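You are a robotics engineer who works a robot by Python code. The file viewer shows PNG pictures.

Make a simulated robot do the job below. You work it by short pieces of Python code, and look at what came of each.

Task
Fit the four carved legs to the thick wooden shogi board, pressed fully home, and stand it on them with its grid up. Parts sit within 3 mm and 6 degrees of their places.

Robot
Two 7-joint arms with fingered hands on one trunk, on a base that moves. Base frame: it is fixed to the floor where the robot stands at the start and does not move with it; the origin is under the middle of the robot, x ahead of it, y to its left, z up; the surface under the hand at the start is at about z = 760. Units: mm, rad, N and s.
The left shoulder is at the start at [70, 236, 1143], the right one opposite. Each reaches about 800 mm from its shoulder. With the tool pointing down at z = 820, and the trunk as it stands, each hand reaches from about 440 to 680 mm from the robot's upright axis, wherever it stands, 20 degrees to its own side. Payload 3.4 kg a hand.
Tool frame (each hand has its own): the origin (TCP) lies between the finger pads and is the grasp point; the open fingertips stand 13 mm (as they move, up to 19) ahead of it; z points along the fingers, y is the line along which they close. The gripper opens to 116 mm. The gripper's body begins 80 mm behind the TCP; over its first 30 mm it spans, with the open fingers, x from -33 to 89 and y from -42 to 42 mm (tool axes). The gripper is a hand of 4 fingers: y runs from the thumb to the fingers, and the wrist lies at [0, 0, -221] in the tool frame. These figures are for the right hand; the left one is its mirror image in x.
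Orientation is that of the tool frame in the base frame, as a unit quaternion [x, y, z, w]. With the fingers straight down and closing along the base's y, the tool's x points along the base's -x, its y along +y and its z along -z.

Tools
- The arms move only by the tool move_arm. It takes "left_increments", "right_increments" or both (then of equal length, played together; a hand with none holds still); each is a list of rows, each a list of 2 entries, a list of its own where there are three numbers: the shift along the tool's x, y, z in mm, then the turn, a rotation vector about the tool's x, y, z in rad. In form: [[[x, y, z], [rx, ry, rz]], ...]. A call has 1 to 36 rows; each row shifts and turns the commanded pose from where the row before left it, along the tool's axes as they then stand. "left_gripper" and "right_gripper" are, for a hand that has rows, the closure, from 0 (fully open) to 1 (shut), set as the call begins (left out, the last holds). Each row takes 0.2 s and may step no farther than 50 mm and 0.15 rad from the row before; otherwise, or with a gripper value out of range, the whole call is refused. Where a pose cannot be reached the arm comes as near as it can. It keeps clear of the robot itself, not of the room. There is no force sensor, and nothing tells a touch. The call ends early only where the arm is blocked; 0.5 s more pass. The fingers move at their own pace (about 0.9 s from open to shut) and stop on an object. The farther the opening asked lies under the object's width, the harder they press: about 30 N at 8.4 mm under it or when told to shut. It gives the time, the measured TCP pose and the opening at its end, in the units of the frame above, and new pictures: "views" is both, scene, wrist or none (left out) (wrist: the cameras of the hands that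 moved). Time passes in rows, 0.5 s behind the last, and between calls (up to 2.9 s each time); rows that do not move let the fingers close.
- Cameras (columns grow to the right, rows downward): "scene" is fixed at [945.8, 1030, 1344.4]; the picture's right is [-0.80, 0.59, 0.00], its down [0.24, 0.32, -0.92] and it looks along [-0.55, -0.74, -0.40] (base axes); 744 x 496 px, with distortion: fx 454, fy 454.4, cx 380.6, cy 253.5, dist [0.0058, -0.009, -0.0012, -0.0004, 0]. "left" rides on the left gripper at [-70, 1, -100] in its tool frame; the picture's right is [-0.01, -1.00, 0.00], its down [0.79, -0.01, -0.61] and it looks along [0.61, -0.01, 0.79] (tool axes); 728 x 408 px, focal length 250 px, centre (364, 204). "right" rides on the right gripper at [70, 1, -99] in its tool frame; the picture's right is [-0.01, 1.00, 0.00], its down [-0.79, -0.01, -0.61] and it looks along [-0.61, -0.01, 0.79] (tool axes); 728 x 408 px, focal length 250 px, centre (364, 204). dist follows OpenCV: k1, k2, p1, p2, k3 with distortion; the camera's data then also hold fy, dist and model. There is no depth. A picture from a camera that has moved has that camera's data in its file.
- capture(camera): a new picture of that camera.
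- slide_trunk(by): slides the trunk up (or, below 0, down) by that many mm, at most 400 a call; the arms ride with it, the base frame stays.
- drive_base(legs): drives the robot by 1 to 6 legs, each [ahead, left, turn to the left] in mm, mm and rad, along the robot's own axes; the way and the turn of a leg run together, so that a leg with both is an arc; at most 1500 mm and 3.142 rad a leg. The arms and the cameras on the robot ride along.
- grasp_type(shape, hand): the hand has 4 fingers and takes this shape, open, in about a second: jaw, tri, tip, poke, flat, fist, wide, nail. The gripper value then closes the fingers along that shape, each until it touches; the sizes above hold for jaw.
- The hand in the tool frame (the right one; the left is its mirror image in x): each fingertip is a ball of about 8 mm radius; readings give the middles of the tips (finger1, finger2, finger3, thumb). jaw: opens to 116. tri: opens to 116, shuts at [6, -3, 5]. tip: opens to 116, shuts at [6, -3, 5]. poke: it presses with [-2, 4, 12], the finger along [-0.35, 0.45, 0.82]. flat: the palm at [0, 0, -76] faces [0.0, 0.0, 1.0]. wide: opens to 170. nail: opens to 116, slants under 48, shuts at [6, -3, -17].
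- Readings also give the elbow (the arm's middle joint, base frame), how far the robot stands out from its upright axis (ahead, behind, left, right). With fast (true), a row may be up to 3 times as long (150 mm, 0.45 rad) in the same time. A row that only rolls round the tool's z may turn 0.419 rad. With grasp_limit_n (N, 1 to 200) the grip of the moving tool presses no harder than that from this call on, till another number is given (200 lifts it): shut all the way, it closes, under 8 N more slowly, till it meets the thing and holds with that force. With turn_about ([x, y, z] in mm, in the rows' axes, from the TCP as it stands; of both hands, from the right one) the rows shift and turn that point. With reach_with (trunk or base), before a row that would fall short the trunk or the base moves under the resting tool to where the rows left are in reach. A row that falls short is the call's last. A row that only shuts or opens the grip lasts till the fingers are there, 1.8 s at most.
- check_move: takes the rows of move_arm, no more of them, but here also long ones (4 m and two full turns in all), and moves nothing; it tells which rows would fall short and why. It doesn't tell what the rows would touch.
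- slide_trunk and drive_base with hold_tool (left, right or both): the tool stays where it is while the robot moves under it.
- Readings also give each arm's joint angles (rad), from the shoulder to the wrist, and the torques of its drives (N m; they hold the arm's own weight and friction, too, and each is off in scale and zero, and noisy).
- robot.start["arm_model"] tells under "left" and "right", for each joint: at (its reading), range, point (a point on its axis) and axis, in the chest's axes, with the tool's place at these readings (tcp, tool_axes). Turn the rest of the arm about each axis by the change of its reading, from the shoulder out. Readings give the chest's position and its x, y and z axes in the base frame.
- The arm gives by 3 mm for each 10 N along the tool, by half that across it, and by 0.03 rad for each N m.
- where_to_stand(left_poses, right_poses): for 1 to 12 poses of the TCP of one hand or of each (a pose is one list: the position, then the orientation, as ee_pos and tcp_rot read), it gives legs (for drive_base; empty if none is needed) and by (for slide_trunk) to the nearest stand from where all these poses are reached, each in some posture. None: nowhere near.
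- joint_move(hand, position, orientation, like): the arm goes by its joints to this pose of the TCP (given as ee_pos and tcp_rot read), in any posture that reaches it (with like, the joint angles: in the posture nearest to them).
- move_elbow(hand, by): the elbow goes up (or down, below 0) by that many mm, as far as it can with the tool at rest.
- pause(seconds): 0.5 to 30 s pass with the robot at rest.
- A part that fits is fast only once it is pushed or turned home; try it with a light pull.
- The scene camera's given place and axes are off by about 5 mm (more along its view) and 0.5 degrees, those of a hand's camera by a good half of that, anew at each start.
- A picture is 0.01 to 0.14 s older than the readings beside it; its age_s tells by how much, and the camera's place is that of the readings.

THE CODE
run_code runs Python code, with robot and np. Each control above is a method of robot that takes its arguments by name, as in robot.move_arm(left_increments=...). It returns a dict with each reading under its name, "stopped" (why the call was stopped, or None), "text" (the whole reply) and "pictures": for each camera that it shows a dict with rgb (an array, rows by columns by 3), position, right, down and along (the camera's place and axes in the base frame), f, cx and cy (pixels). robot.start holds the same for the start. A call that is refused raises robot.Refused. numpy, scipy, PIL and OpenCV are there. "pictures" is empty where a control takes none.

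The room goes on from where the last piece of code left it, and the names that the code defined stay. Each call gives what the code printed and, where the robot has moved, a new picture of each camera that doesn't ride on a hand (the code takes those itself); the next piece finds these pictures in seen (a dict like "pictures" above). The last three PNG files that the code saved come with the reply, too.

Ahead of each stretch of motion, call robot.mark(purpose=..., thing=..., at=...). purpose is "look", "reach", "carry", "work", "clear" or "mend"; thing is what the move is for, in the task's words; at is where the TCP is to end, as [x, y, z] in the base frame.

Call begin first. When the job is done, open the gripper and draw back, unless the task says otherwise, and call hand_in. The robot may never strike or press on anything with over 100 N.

Request:
begin()

```text
The code runs in /workdir/runs/start0.
t: 0.0
left_ee_pos: [408.9, -45.3, 1071.2]
left_tcp_rot: [0.0, 1.0, 0.001, 0.0]
left_width: 115.6
left_shape: jaw
left_fingertips: [[-17.9, 66.0, 5.3], [18.1, 66.4, 4.6], [18.8, -66.0, 4.4], [-18.8, -65.9, 5.2]]
left_joint angles: [1.696, 0.094, -1.241, 1.496, -1.466, 1.918, -0.131]
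left_joint torques: [11.91, 1.55, 5.36, -0.36, -0.02, 0.0, -0.03]
left_elbow: [341.1, 234.3, 1187.3]
right_ee_pos: [312.5, -390.3, 1068.5]
right_tcp_rot: [0.001, 1.0, 0.0, -0.001]
right_width: 116.2
right_shape: jaw
right_fingertips: [[19.2, 65.1, 4.5], [-18.8, 65.8, 5.5], [-18.6, -66.1, 5.0], [19.3, -66.8, 4.1]]
right_joint angles: [0.454, 2.367, -0.305, 2.171, -0.84, 1.396, 1.796]
right_joint torques: [3.33, 6.29, 3.97, -3.33, 0.04, 0.03, -0.02]
right_elbow: [12.4, -433.6, 1325.7]
trunk travel left (down, up): [-650.0, 290.0]
robot x, y, heading: [-1.2, -0.8, -0.003]
stands out: [505.0, 263.0, 299.0, 507.0]
chest position: [1.6, -1.6, 1142.2]
chest axes: [[1.0, 0.0, -0.002], [0.0, 1.0, 0.0014], [0.002, -0.0014, 1.0]]
at 0 s; pictures: scene
```

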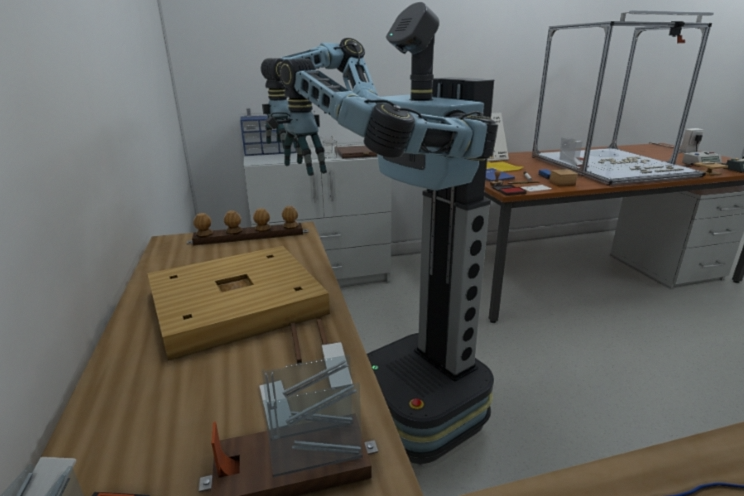

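```python
from PIL import Image
import numpy as np, cv2
print(robot.start.keys())
for k,v in robot.start.items():
    if k not in('pictures','text'): print(k, v)
P={}
for c in ['scene','left','right']:
    r=robot.capture(camera=c)
    p=r['pictures'][c]; P[c]=p
    print(c,{k:v for k,v in p.items() if k!='rgb'})
Image.fromarray(P['left']['rgb']).resize((1456,816),Image.LANCZOS).save('l.png')
Image.fromarray(P['right']['rgb']).resize((1456,816),Image.LANCZOS).save('r.png')
Image.fromarray(P['scene']['rgb']).crop((120,180,400,420)).resize((1400,1200),Image.LANCZOS).save('s.png')
```

```text
dict_keys(['stopped', 'text', 't', 'left_ee_pos', 'left_tcp_rot', 'left_width', 'left_shape', 'left_fingertips', 'left_joint angles', 'left_joint torques', 'left_elbow', 'right_ee_pos', 'right_tcp_rot', 'right_width', 'right_shape', 'right_fingertips', 'right_joint angles', 'right_joint torques', 'right_elbow', 'trunk travel left (down, up)', 'robot x, y, heading', 'stands out', 'chest position', 'chest axes', 'pictures', 'arm_model'])
stopped None
t 0.0
left_ee_pos [408.9, -45.3, 1071.2]
left_tcp_rot [0.0, 1.0, 0.001, 0.0]
left_width 115.6
left_shape jaw
left_fingertips [[-17.9, 66.0, 5.3], [18.1, 66.4, 4.6], [18.8, -66.0, 4.4], [-18.8, -65.9, 5.2]]
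left_joint angles [1.696, 0.094, -1.241, 1.496, -1.466, 1.918, -0.131]
left_joint torques [11.91, 1.55, 5.36, -0.36, -0.02, 0.0, -0.03]
left_elbow [341.1, 234.3, 1187.3]
right_ee_pos [312.5, -390.3, 1068.5]
right_tcp_rot [0.001, 1.0, 0.0, -0.001]
right_width 116.2
right_shape jaw
right_fingertips [[19.2, 65.1, 4.5], [-18.8, 65.8, 5.5], [-18.6, -66.1, 5.0], [19.3, -66.8, 4.1]]
right_joint angles [0.454, 2.367, -0.305, 2.171, -0.84, 1.396, 1.796]
right_joint torques [3.33, 6.29, 3.97, -3.33, 0.04, 0.03, -0.02]
right_elbow [12.4, -433.6, 1325.7]
trunk travel left (down, up) [-650.0, 290.0]
robot x, y, heading [-1.2, -0.8, -0.003]
stands out [505.0, 263.0, 299.0, 507.0]
chest position [1.6, -1.6, 1142.2]
chest axes [[1.0, 0.0, -0.002], [0.0, 1.0, 0.0014], [0.002, -0.0014, 1.0]]
arm_model {'left': {'at': [1.69698, 0.09425, -1.24075, 1.49487, -1.46608, 1.91847, -0.1309], 'range': [[-1.15192, 2.96706], [-0.40143, 2.56563], [-2.56563, 2.56563], [0.03491, 2.51327], [-2.86234, 2.86234], [-2.00713, 2.00713], [-3.00197, 3.00197]], 'point': [[67.7, 170.8, 0.0], [67.7, 237.7, -0.1], [148.7, 245.5, 10.3], [339.1, 236.5, 44.2], [379.0, 150.8, 80.5], [404.1, -41.4, 151.2], [404.3, -41.5, 96.2]], 'axis': [[0.0, -1.0, 0.0014], [-0.1279, 0.0014, 0.9918], [-0.9874, -0.0943, -0.1272], [0.1512, -0.324, -0.9339], [-0.1215, 0.9315, -0.3429], [0.9914, 0.1306, 0.0033], [-0.0036, 0.0018, 1.0]], 'slides': [False, False, False, False, False, False, False], 'tcp': [404.9, -41.8, -70.2], 'tool_axes': [[-1.0, -0.0001, -0.0036], [-0.0001, 1.0, -0.0018], [0.0036, -0.0018, -1.0]]}, 'right': {'at': [0.45431, 2.36579, -0.30613, 2.17102, -0.84003, 1.39591, 1.79647], 'range': [[-1.15192, 2.96706], [-0.40143, 2.56563], [-2.56563, 2.56563], [0.03491, 2.51327], [-2.86234, 2.86234], [-2.00713, 2.00713], [-3.00197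, 3.00197]], 'point': [[67.7, -167.5, 0.5], [67.7, -234.4, 0.6], [41.9, -291.8, 53.2], [8.9, -431.9, 182.7], [110.1, -430.8, 185.0], [308.4, -385.8, 149.5], [308.6, -386.0, 94.5]], 'axis': [[0.0, -1.0, 0.0014], [-0.8976, -0.0006, -0.4407], [-0.3146, -0.6993, 0.6418], [-0.0238, 0.6817, 0.7312], [0.9608, 0.2177, -0.1718], [-0.2216, 0.9751, -0.0035], [0.003, -0.003, -1.0]], 'slides': [False, False, False, False, False, False, False], 'tcp': [309.1, -386.5, -71.9], 'tool_axes': [[-1.0, 0.0021, -0.003], [0.0021, 1.0, -0.003], [0.003, -0.003, -1.0]]}}
scene {'position': array([ 945.8, 1030. , 1344.4]), 'right': array([-0.804 ,  0.5947,  0.    ]), 'down': array([ 0.2356,  0.3186, -0.9181]), 'along': array([-0.546 , -0.7382, -0.3962]), 'f': 454.0, 'cx': 380.6, 'cy': 253.5, 'fy': 454.4, 'dist': array([ 0.0058, -0.009 , -0.0012, -0.0004,  0.    ]), 'model': 'radial', 'age_s': 0.085}
left {'position': array([ 479.7,  -44.4, 1170.6]), 'right': array([ 9.1e-03, -1.0e+00, -8.0e-04]), 'down': array([-0.7944, -0.0077,  0.6074]), 'along': array([-0.6074, -0.0049, -0.7944]), 'f': 250.1, 'cx': 364.0, 'cy': 204.0, 'age_s': 0.066}
right {'position': array([ 242.6, -388.4, 1168.1]), 'right': array([1.210e-02, 9.999e-01, 7.000e-04]), 'down': array([ 0.7947, -0.01  ,  0.6069]), 'along': array([ 0.6068, -0.0068, -0.7948]), 'f': 250.1, 'cx': 364.0, 'cy': 204.0, 'age_s': 0.074}
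at 0 s; pictures: l.png, r.png, s.png
```

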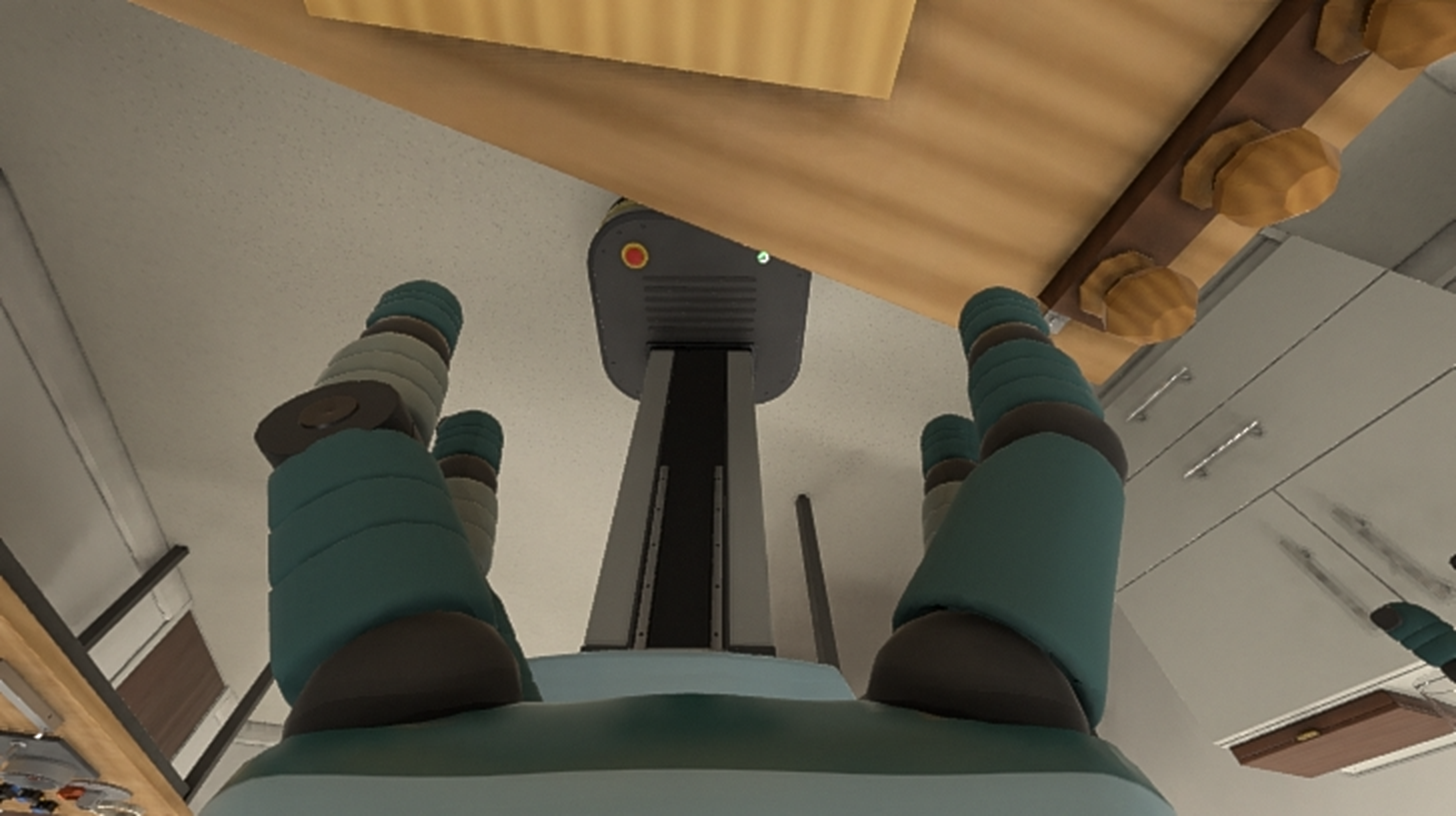

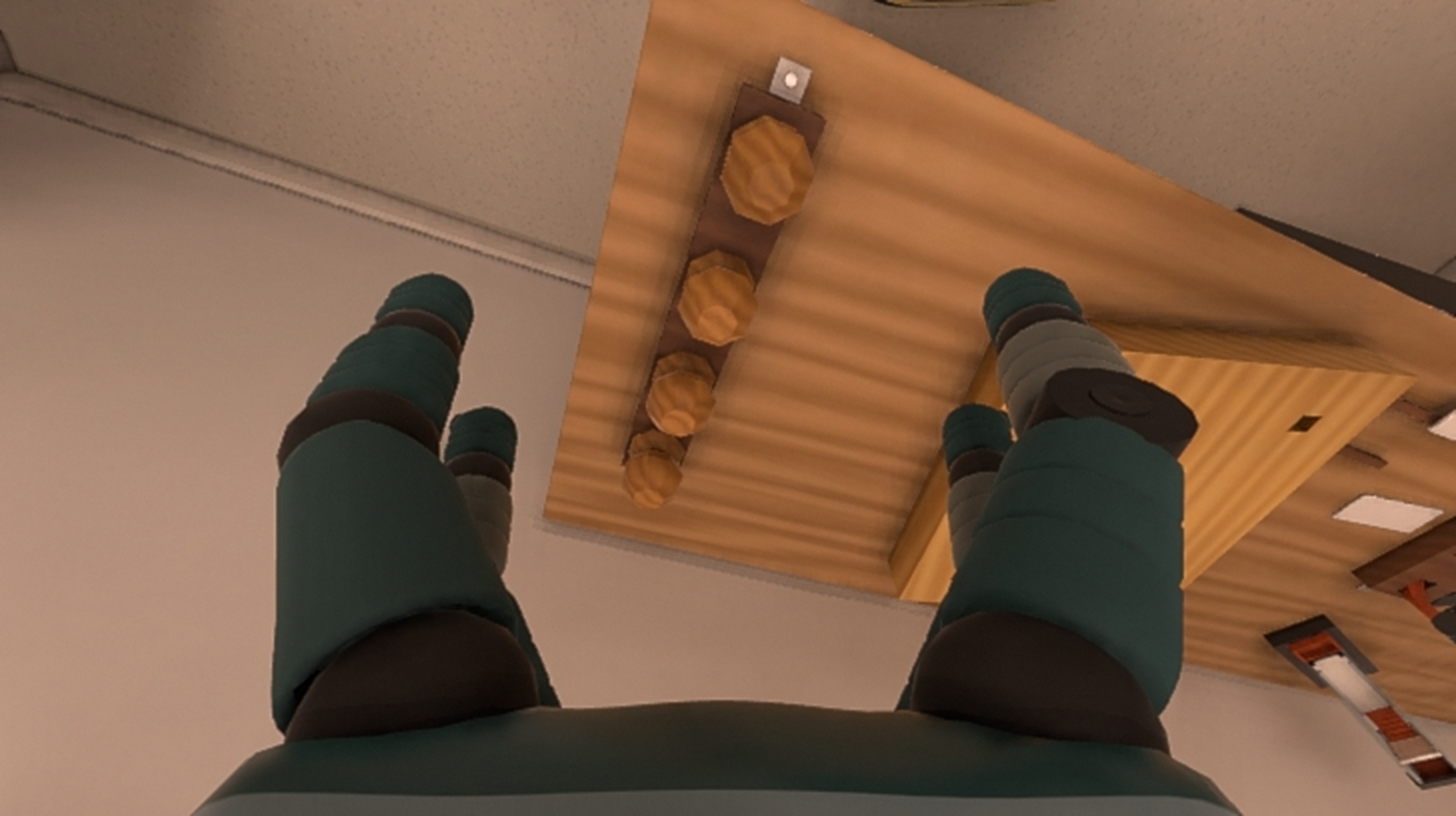

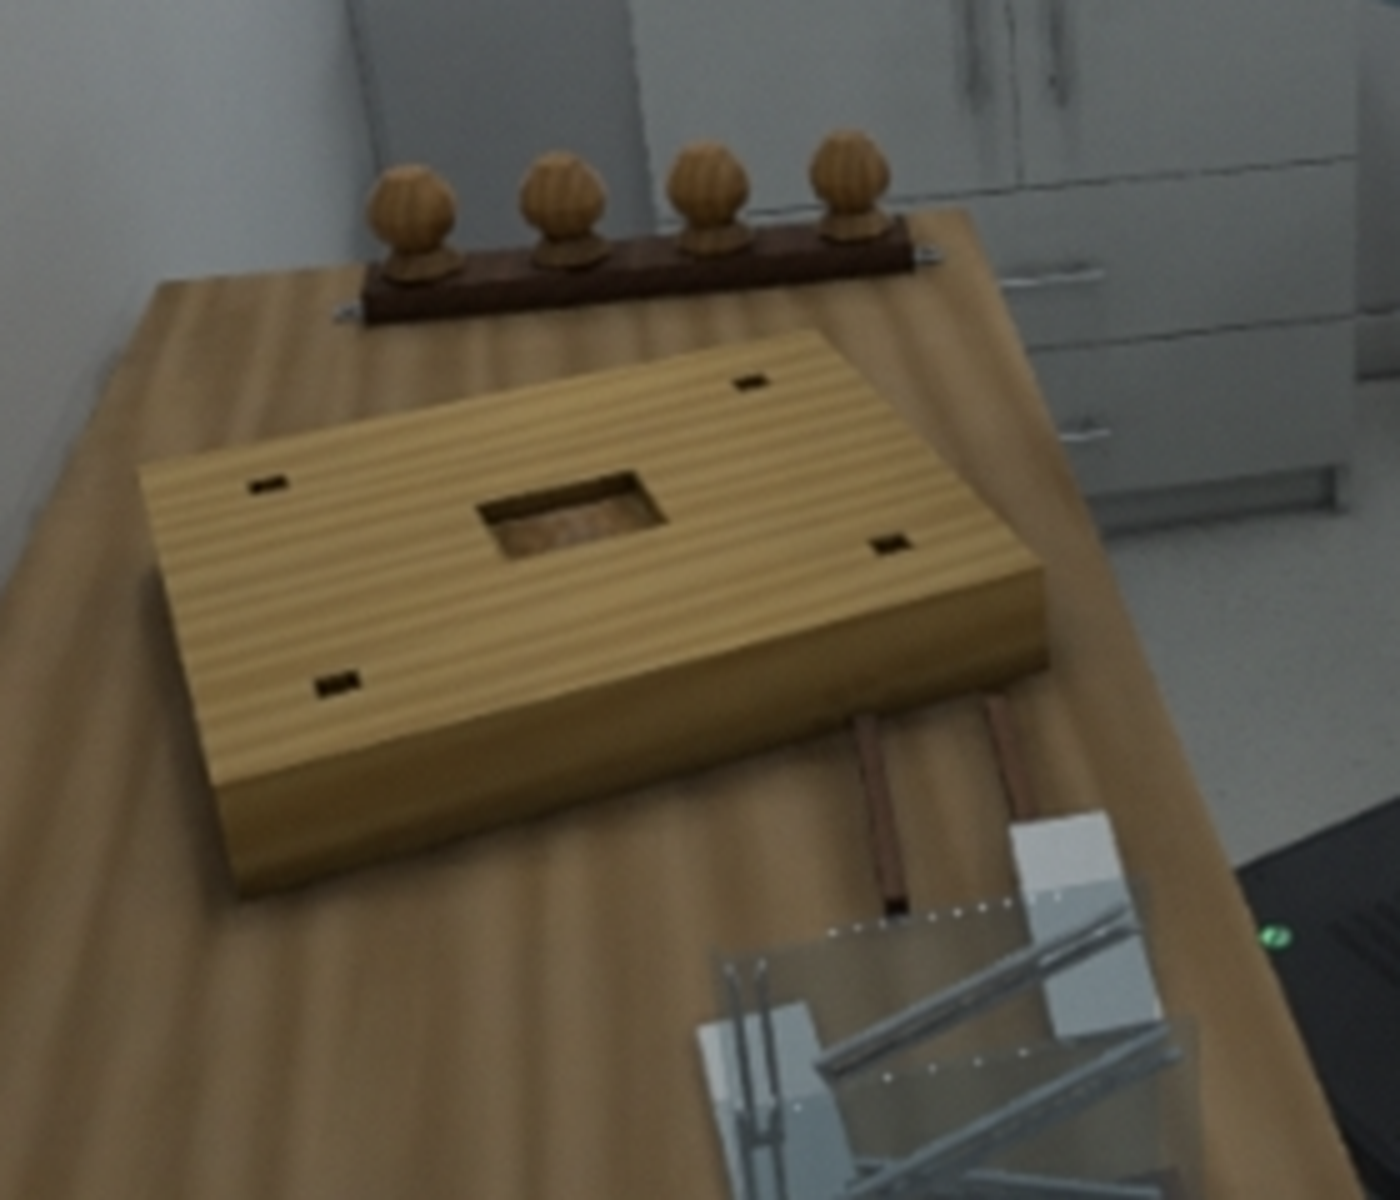

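```python
from scipy.spatial.transform import Rotation as Rot
np.set_printoptions(precision=1,suppress=True,linewidth=160)
def KD(p):
    K=np.array([[p['f'],0,p['cx']],[0,p.get('fy',p['f']),p['cy']],[0,0,1.]])
    return K,np.array(p.get('dist',np.zeros(5)),float)
def ray(p,uv):
    K,D=KD(p)
    n=cv2.undistortPoints(np.array([[uv]],float),K,D)[0,0]
    d=n[0]*np.array(p['right'])+n[1]*np.array(p['down'])+np.array(p['along'])
    return np.array(p['position'],float),d/np.linalg.norm(d)
def onz(p,uv,z):
    o,d=ray(p,uv); return o+d*(z-o[2])/d[2]
def proj(p,X):
    X=np.atleast_2d(X).astype(float)-p['position']
    c=np.stack([X@p['right'],X@p['down'],X@p['along']],1)
    K,D=KD(p)
    return cv2.projectPoints(c,np.zeros(3),np.zeros(3),K,D)[0][:,0]
def tri(obs):
    A=np.zeros((3,3));b=np.zeros(3)
    for p,uv in obs:
        o,d=ray(p,uv);M=np.eye(3)-np.outer(d,d);A+=M;b+=M@o
    X=np.linalg.solve(A,b)
    return X,[np.round(proj(p,X)[0]-uv,1) for p,uv in obs]
def crop(p,box,s,name,grid=True,pts=None,gain=1.0):
    from PIL import ImageDraw
    a=np.clip(p['rgb'].astype(float)*gain,0,255).astype(np.uint8)
    im=Image.fromarray(a).crop(box).resize((int((box[2]-box[0])*s),int((box[3]-box[1])*s)),Image.BICUBIC)
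    d=ImageDraw.Draw(im)
    if grid:
        for u in range((box[0]//10+1)*10,box[2],10):
            x=(u+.5-box[0])*s; d.line([(x,0),(x,8)],fill=(255,255,0)); d.text((x-8,10),str(u),fill=(255,255,0))
        for v in range((box[1]//10+1)*10,box[3],10):
            y=(v+.5-box[1])*s; d.line([(0,y),(8,y)],fill=(255,255,0)); d.text((10,y-5),str(v),fill=(255,255,0))
    if pts is not None:
        for u,v in pts:
            x=(u+.5-box[0])*s;y=(v+.5-box[1])*s
            d.ellipse([x-2,y-2,x+2,y+2],outline=(0,255,255))
    im.save(name)
S=P['scene'];L=P['left'];R=P['right']
def sc(x,y): return (120+x/5-.5,180+y/5-.5)
def h(x,y): return (x/2-.5,y/2-.5)
print('board corner near-left', tri([(S,sc(1043,566)),(R,h(1416,378)),(L,h(307,14))]))
print('board corner near-right', tri([(S,sc(812,329)),(L,h(890,98))]))
print('hole', tri([(S,sc(890,545)),(R,h(1305,424))]))
print('table corner', tri([(S,sc(968,210)),(L,h(1097,385))]))
print('table corner far', tri([(S,sc(160,284)),(R,h(544,516))]))
print('screw', tri([(S,sc(930,256)),(R,h(791,79))]))
print('bottom corner', tri([(S,sc(1048,665)),(R,h(1352,346))]))
for z in (810,820):
  print(z,[onz(S,sc(*q),z) for q in [(1043,566),(812,329),(138,468),(216,784)]])
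  print(z,[onz(S,sc(*q),z) for q in [(890,545),(750,382),(267,485),(338,684)]])
print([onz(S,sc(*q),760) for q in [(1048,665),(242,897)]])
crop(S,(180,195,320,255),10,'s.png',gain=1.6)
crop(L,(500,0,728,200),6,'l.png')
crop(R,(290,20,440,270),5,'r.png')
```

```text
board corner near-left (array([480. , 182.3, 825.7]), [array([-1.7,  1.1]), array([4.2, 0.4]), array([3.3, 3.5])])
board corner near-right (array([ 446.7, -135. ,  838.2]), [array([-0.6, -0. ]), array([-0.9,  1.7])])
hole (array([524.9, 116.4, 826.3]), [array([-0.8, -0. ]), array([ 1. , -0.8])])
table corner (array([ 213.8, -385.1,  790.7]), [array([-1.6,  0.6]), array([-1.9,  2.9])])
table corner far (array([ 708.3, -617.2,  772.6]), [array([1. , 0.9]), array([-0.9,  1.8])])
screw (array([ 265.5, -346. ,  780.1]), [array([-1.4,  0. ]), array([ 1.9, -4.1])])
bottom corner (array([477.5, 179. , 771.2]), [array([-1.5,  0.2]), array([ 2.3, -1.5])])
810 [array([459.4, 153.8, 810. ]), array([ 417.2, -198.9,  810. ]), array([ 795.2, -232.1,  810. ]), array([834.3, 114.9, 810. ])]
810 [array([510.1,  88.7, 810. ]), array([ 482., -145.,  810.]), array([ 744.7, -169.2,  810. ]), array([771.1,  62.4, 810. ])]
820 [array([468.5, 170.2, 820. ]), array([ 427.1, -175.9,  820. ]), array([ 798.1, -208.5,  820. ]), array([836.4, 132. , 820. ])]
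820 [array([518.2, 106.3, 820. ]), array([ 490.7, -123. ,  820. ]), array([ 748.4, -146.7,  820. ]), array([774.3,  80.5, 820. ])]
[array([464.9, 163.5, 760. ]), array([835.5, 125.9, 760. ])]
at 0 s; pictures: s.png, l.png, r.png
```

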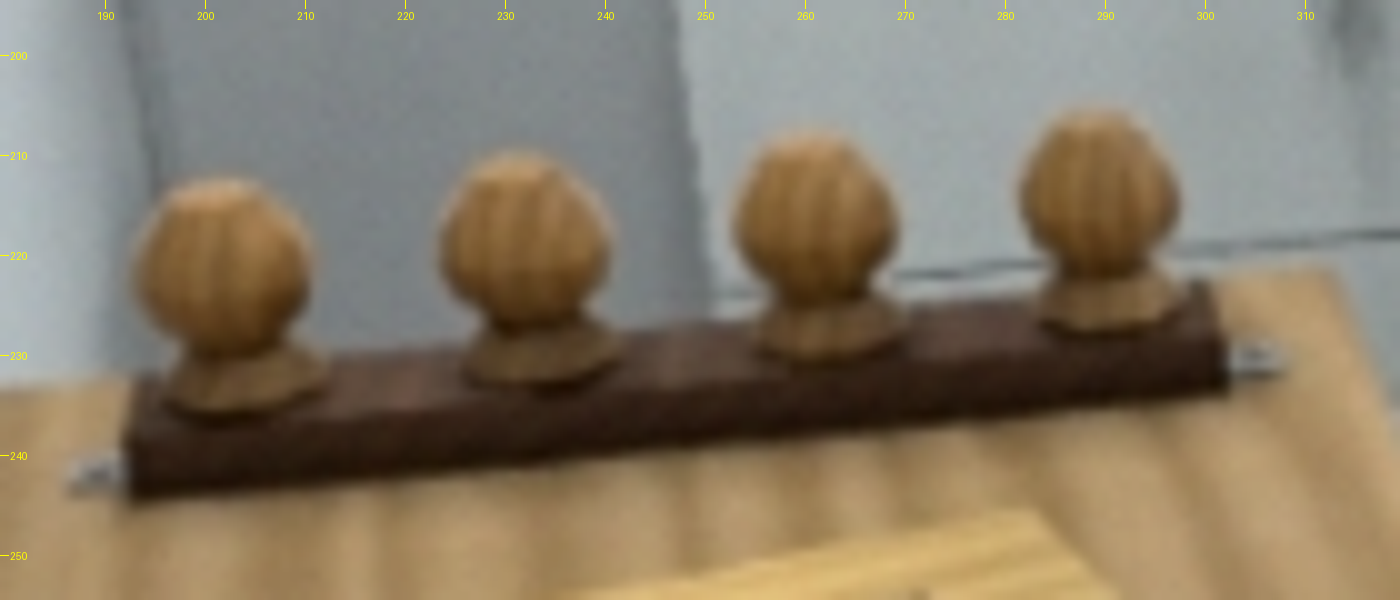

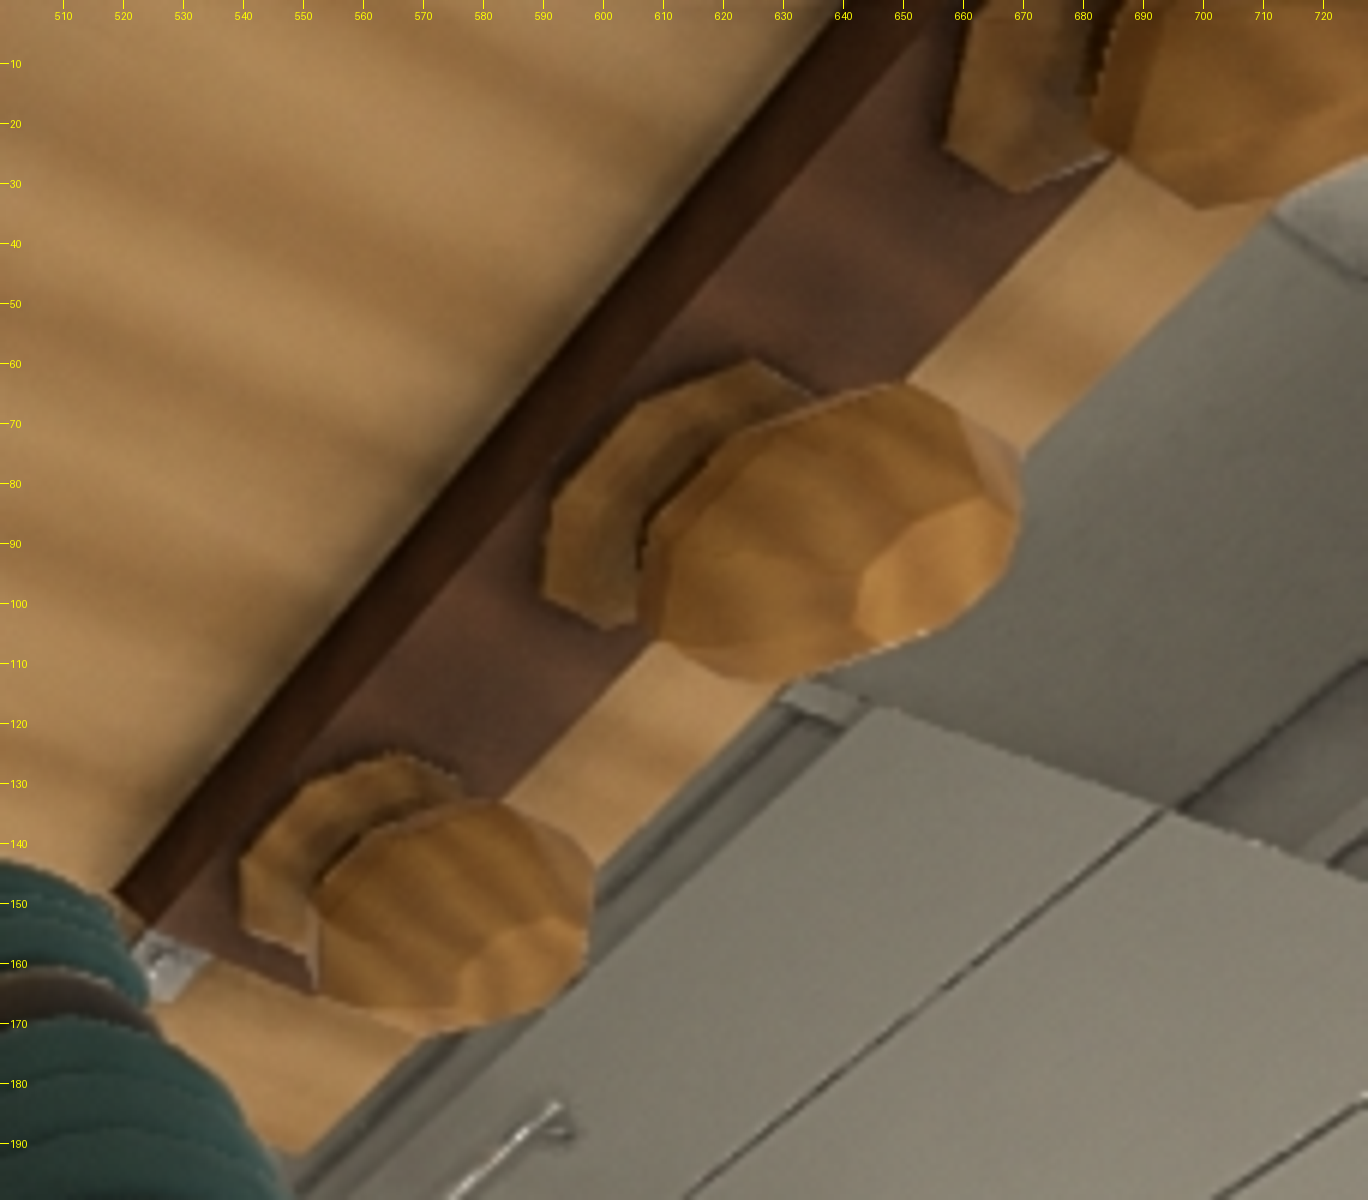

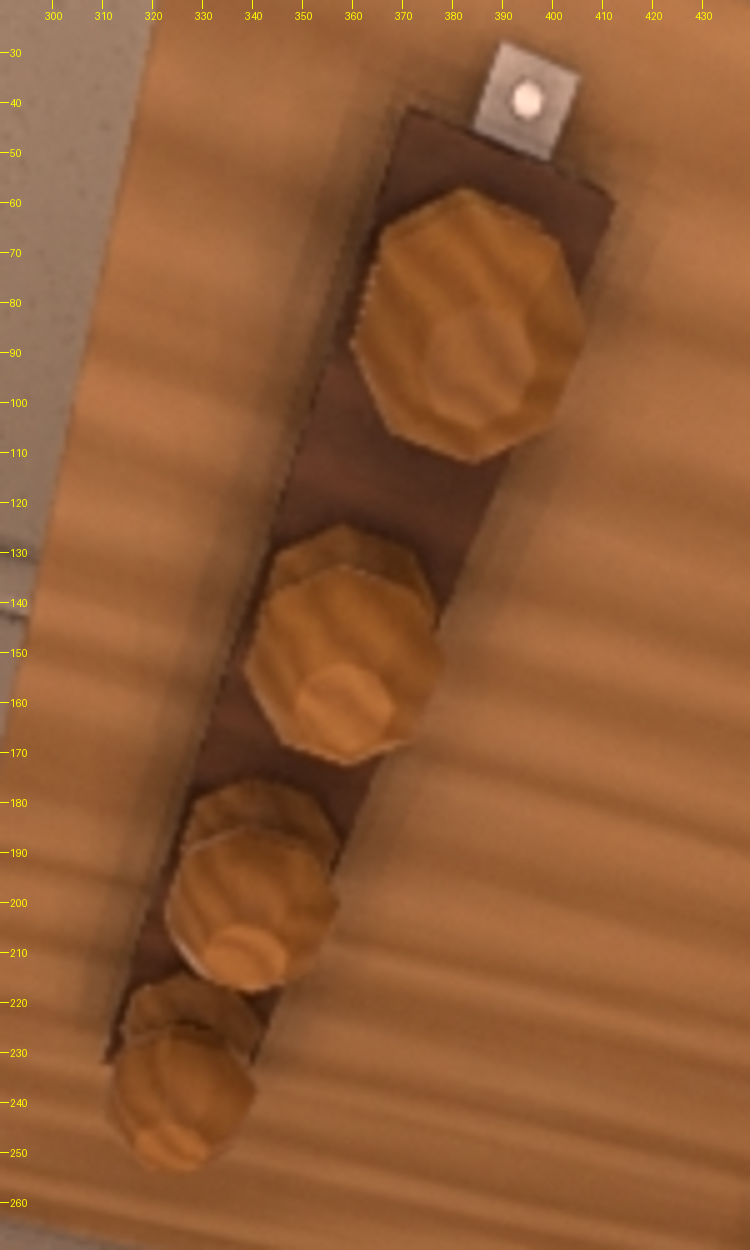

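```python
crop(S,(240,290,400,496),6,'s.png',gain=1.6)
crop(R,(600,140,728,408),5,'r.png',gain=1.2)
crop(S,(130,235,345,370),7,'s2.png',gain=1.6)
```

```text
at 0 s; pictures: s.png, r.png, s2.png
```

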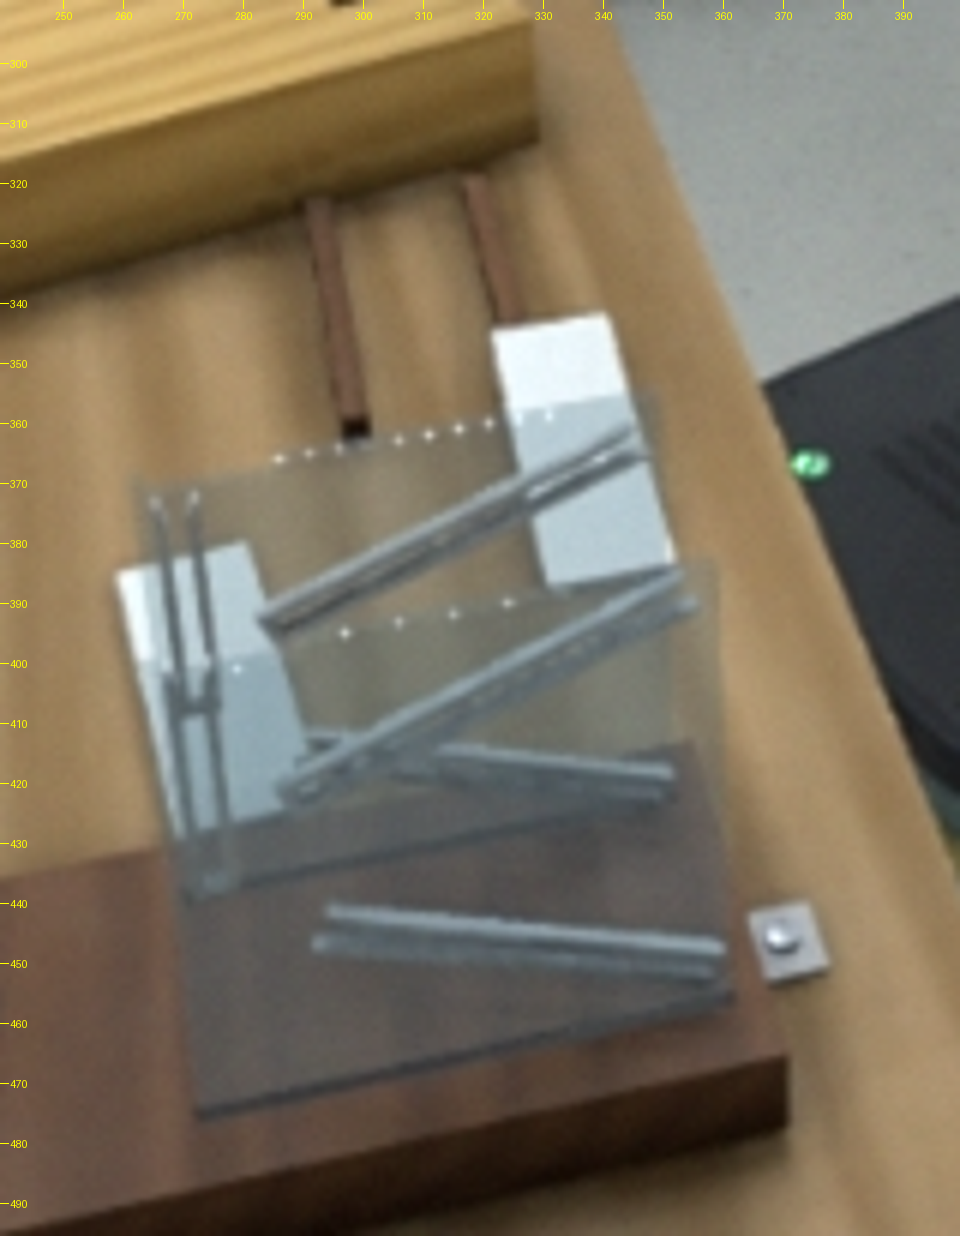

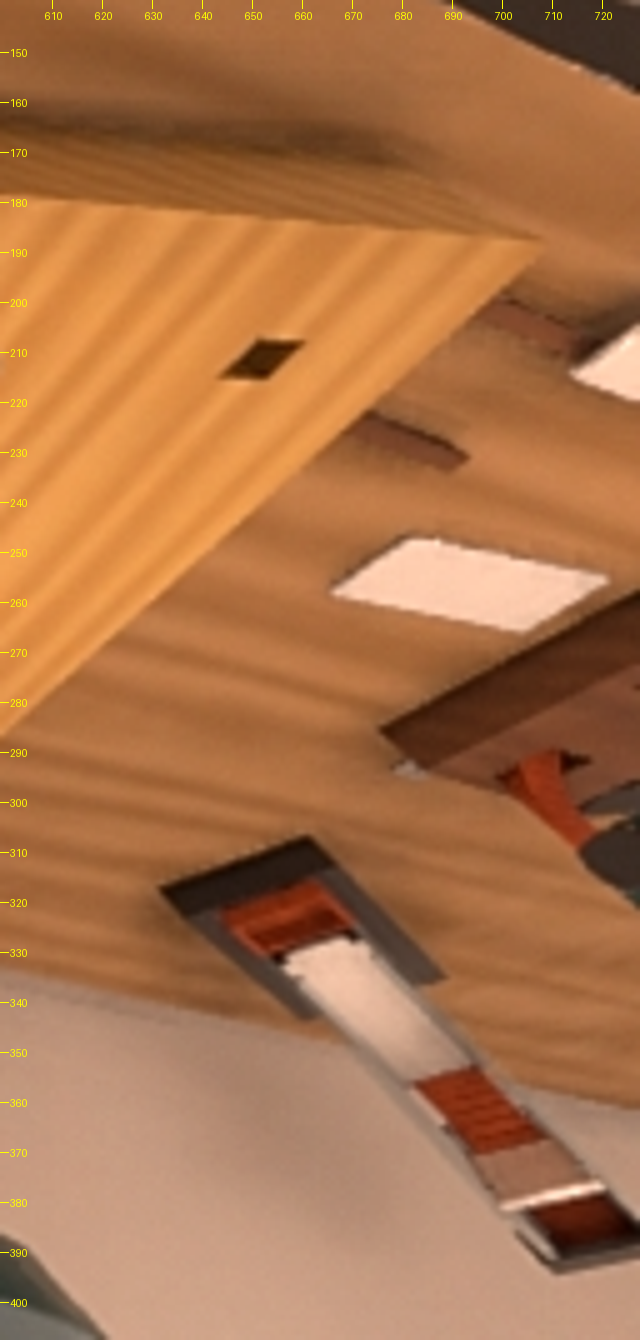

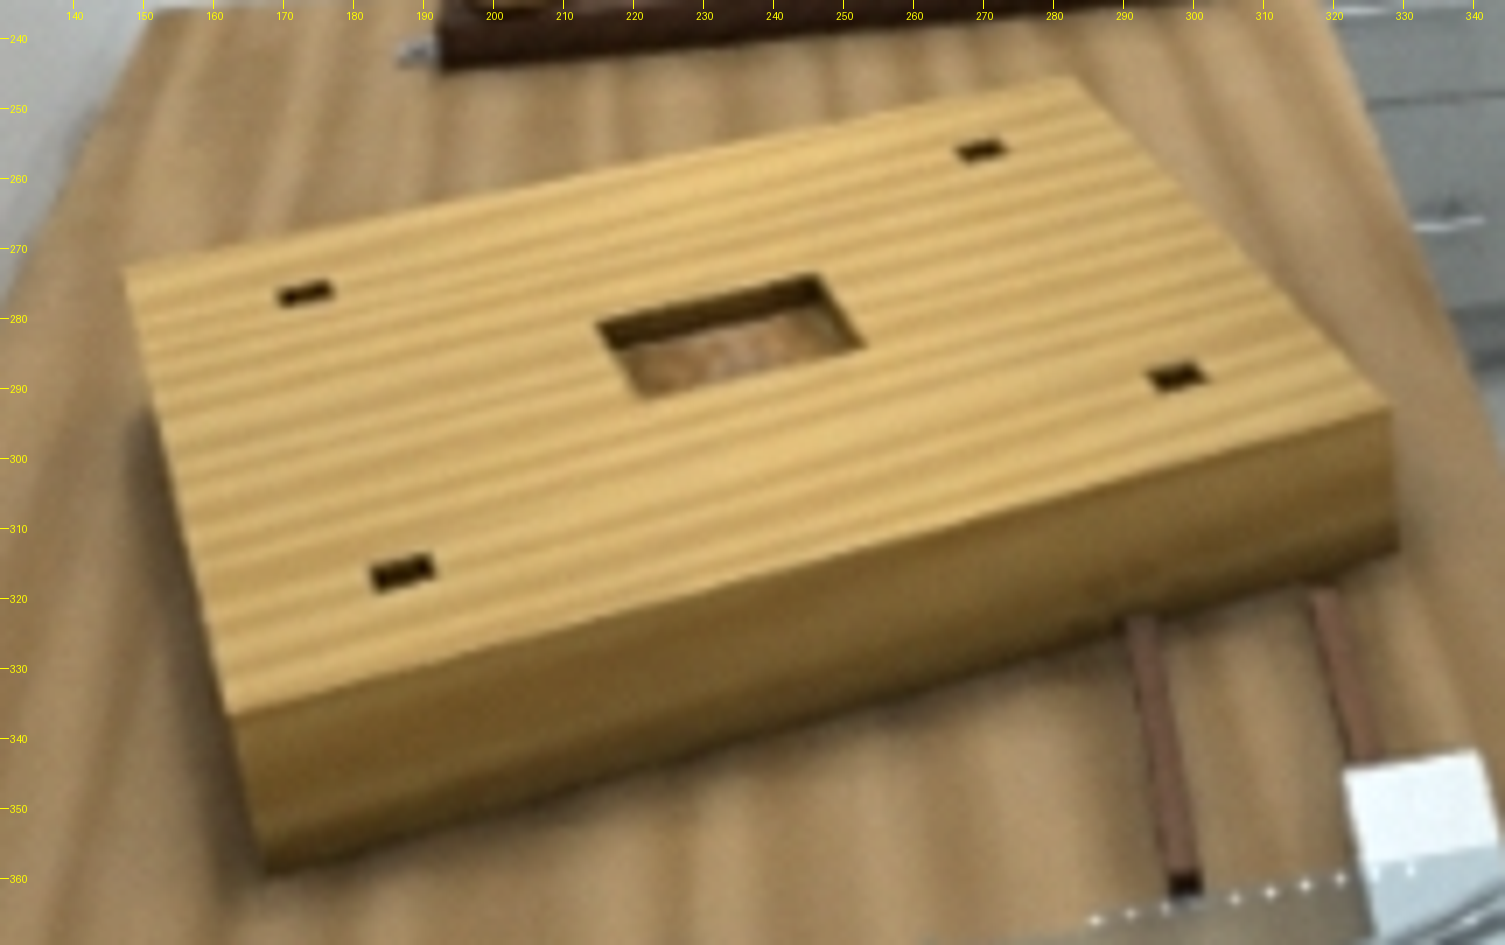

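```python
from scipy.optimize import least_squares
def adj(p,v):
    q=dict(p); Rm=Rot.from_rotvec(v[3:6]).as_matrix()
    q['position']=np.array(p['position'])+v[:3]
    for k in('right','down','along'): q[k]=Rm@np.array(p[k])
    return q
def s2(x,y): return (130+x/7-.5,235+y/7-.5)
def s6(x,y): return (240+x/6-.5,290+y/6-.5)
def r5(x,y): return (600+x/5-.5,140+y/5-.5)
def r5b(x,y): return (290+x/5-.5,20+y/5-.5)
def l6(x,y): return (500+x/6-.5,y/6-.5)
def s10(x,y): return (180+x/10-.5,195+y/10-.5)
def Rz(a): return Rot.from_rotvec([0,0,a]).as_matrix()
# board params cx,cy,yaw,Lx,Ly,T,mx,my,ztab
def bp(b,u,v,w): return np.array([b[0],b[1],b[8]])+Rz(b[2])@np.array([u,v,w])
free={'tc':[('S',sc(968,210)),('L',h(1097,385))],'tf':[('S',sc(160,284)),('R',h(544,516))],
'screw':[('S',s10(1255,355)),('R',r5b(527,98)),('L',l6(160,958))],
'leg1':[('S',s10(1095,120)),('R',r5b(480,362)),('L',l6(520,970))],
'leg2':[('S',s10(812,140)),('R',r5b(345,703)),('L',l6(938,571))],
'leg3':[('S',s10(518,163)),('R',r5b(246,957))],
'leg4':[('S',s10(215,190)),('R',r5b(170,1148))],
'card':[('S',s6(247,543)),('R',r5(410,538))],'card2':[('S',s6(117,573)),('R',r5(330,593))],
'rk':[('S',s10(1225,390)),('L',l6(114,890))],'stick':[('S',s6(343,418)),('R',r5(468,456))]}
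names=list(free)
C0={'S':S,'L':L,'R':R}
def res(x,show=False):
    C={k:adj(C0[k],x[6*i:6*i+6]) for i,k in enumerate('SLR')}
    b=x[18:27]; r=[]
    for i,k in enumerate('SLR'):
        r+=list(x[6*i:6*i+3]/(6 if k=='S' else 3))+list(x[6*i+3:6*i+6]/(0.009 if k=='S' else 0.005))
    a,c,T,mx,my=b[3]/2,b[4]/2,b[5],b[6],b[7]
    ob=[('S',s2(1392,407),(-a,c,T)),('S',s2(1073,75),(-a,-c,T)),('S',s2(122,268),(a,-c,T)),('S',s2(228,716),(a,c,T)),
        ('S',s2(1398,549),(-a,c,0)),('S',s2(263,876),(a,c,0)),
        ('S',s2(1177,377),(-mx,my,T)),('S',s2(981,151),(-mx,-my,T)),('S',s2(305,294),(mx,-my,T)),('S',s2(403,573),(mx,my,T)),
        ('R',r5(543,238),(-a,c,T)),('R',r5(262,359),(-mx,my,T)),('L',h(310,15),(-a,c,T)),('L',h(890,98),(-a,-c,T)),
        ('R',h(899,599),(a,-c,T)),('R',h(889,561),(a,-c,0))]
    for k,uv,q in ob:
        e=(proj(C[k],bp(b,*q))[0]-uv); r+=list(e/0.5)
        if show: print(k,np.round(q),e)
    for j,n in enumerate(names):
        X=x[27+3*j:30+3*j]
        for k,uv in free[n]:
            e=proj(C[k],X)[0]-uv; r+=list(e/0.7)
            if show: print(n,k,X,e)
        if n in('tc','tf','card','card2','rk'): r.append((X[2]-b[8])/1.0)
    r.append((b[8]-760)/5)
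    return np.array(r)
x0=np.r_[np.zeros(18),[635,-15,-.1,364,333,60,130,115,760],np.concatenate([tri([(C0[k],uv) for k,uv in free[n]])[0] for n in names])]
f=least_squares(res,x0,loss='soft_l1',x_scale='jac'); res(f.x,True)
np.set_printoptions(precision=3); print(f.x[:18].reshape(3,6)); print(f.x[18:27]); np.set_printoptions(precision=1)
S1,L1,R1=[adj(C0[k],f.x[6*i:6*i+6]) for i,k in enumerate('SLR')]
B0=f.x[18:27].copy(); zt=B0[8]
for n,uv,z in [('stickA0',s6(318,200),8),('stickA1',s6(355,420),8),('stickB0',s6(475,176),8),('cardB',s6(492,330),0),('cardB',s6(608,314),0),('cardB',s6(676,562),0),('base top nr',s6(693,740),25),('base top',s6(788,1053),25),('base bot',s6(788,1128),0),('glass bot',s6(730,995),25),('glass bot',s6(197,1115),25),('glass bot far',s6(188,895),25),('edge',s6(605,20),0),('edge',s6(958,900),0),('back',(60,420),0),('col',(470,375),-500),('col',(425,355),-500)]:
    print(n,onz(S1,uv,zt+z))
for uv in [(650,347),(752,347),(590,250),(810,272),(625,198),(640,400)]:
    print(uv,onz(L1,h(*uv),250))
```

```text
S [-183.  167.   56.] [-0.2 -0.1]
S [-183. -167.   56.] [-0.4  0.3]
S [ 183. -167.   56.] [-0.1  0.3]
S [183. 167.  56.] [-0.1 -0.2]
S [-183.  167.    0.] [ 0.1 -0.3]
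S [183. 167.   0.] [ 0.3 -0.4]
S [-127.  112.   56.] [0.  0.3]
S [-127. -112.   56.] [-0.1 -0.1]
S [ 127. -112.   56.] [-0.1 -0.1]
S [127. 112.  56.] [0.  0.2]
R [-183.  167.   56.] [0.7 0.3]
R [-127.  112.   56.] [-0.3 -0.3]
L [-183.  167.   56.] [ 0.  -0.1]
L [-183. -167.   56.] [-0.1  0.1]
R [ 183. -167.   56.] [0.1 0. ]
R [ 183. -167.    0.] [-0.5 -0. ]
tc S [ 198.  -419.9  758.7] [ 0.2 -0.5]
tc L [ 198.  -419.9  758.7] [-0.  -0.2]
tf S [ 719.3 -624.9  758.1] [ 0.4 -0.9]
tf R [ 719.3 -624.9  758.1] [0.1 0.6]
screw S [ 270.2 -347.   759.2] [0.1 0.6]
screw R [ 270.2 -347.   759.2] [ 0.2 -0. ]
screw L [ 270.2 -347.   759.2] [0.4 0.1]
leg1 S [ 315.9 -364.3  853.3] [-0.  0.]
leg1 R [ 315.9 -364.3  853.3] [ 0.1 -0.1]
leg1 L [ 315.9 -364.3  853.3] [ 0.1 -0.1]
leg2 S [ 405.  -399.   853.7] [-0.3  0.2]
leg2 R [ 405.  -399.   853.7] [-0.1  0.2]
leg2 L [ 405.  -399.   853.7] [-0.1  0.2]
leg3 S [ 493.8 -433.1  855.2] [-0.2 -0.1]
leg3 R [ 493.8 -433.1  855.2] [ 0.  -0.1]
leg4 S [ 583.2 -467.8  854.6] [-0.2 -0.2]
leg4 R [ 583.2 -467.8  854.6] [ 0.1 -0.1]
card S [686.2 346.7 759.2] [-0.3  0.2]
card R [686.2 346.7 759.2] [ 0.  -0.7]
card2 S [725.5 336.6 759.5] [0.  0.3]
card2 R [725.5 336.6 759.5] [-0.2 -0.4]
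rk S [ 292.5 -323.9  759. ] [0.5 0.5]
rk L [ 292.5 -323.9  759. ] [ 0.2 -0.1]
stick S [630.3 320.7 768. ] [ 3.2 -0. ]
stick R [630.3 320.7 768. ] [-0.4  0.9]
[[-1.081  1.793 -3.209  0.007 -0.009  0.005]
 [ 0.183 -1.813  0.363 -0.005 -0.     0.001]
 [ 0.083  1.21   0.802 -0.005  0.004 -0.003]]
[646.539   0.272  -0.11  366.092 333.907  55.999 126.641 111.809 758.778]
stickA0 [580.7 185.8 766.8]
stickA1 [632.1 318.6 766.8]
stickB0 [523.4 206.7 766.8]
cardB [563.5 290.5 758.8]
cardB [524.4 307.  758.8]
cardB [578.5 436.3 758.8]
base top nr [631.3 527.9 783.8]
base top [670.7 630.6 783.8]
base bot [671.4 631.  758.8]
glass bot [672.4 607.5 783.8]
glass bot [795.3 561.1 783.8]
glass bot far [769.  496.1 783.8]
edge [408.7 116.6 758.8]
edge [592.  598.9 758.8]
back [1039.   216.6  758.8]
col [-107.5  143.8  258.8]
col [-54.5 -44.5 258.8]
(650, 347) [-60.1 112.1 250. ]
(752, 347) [ -58.4 -103.7  250. ]
(590, 250) [146.9 205.9 250. ]
(810, 272) [ 107.7 -208.7  250. ]
(625, 198) [239.8 130.  250. ]
(640, 400) [-199.5  146.9  250. ]
at 0 s; pictures: none, as the robot has not moved
```

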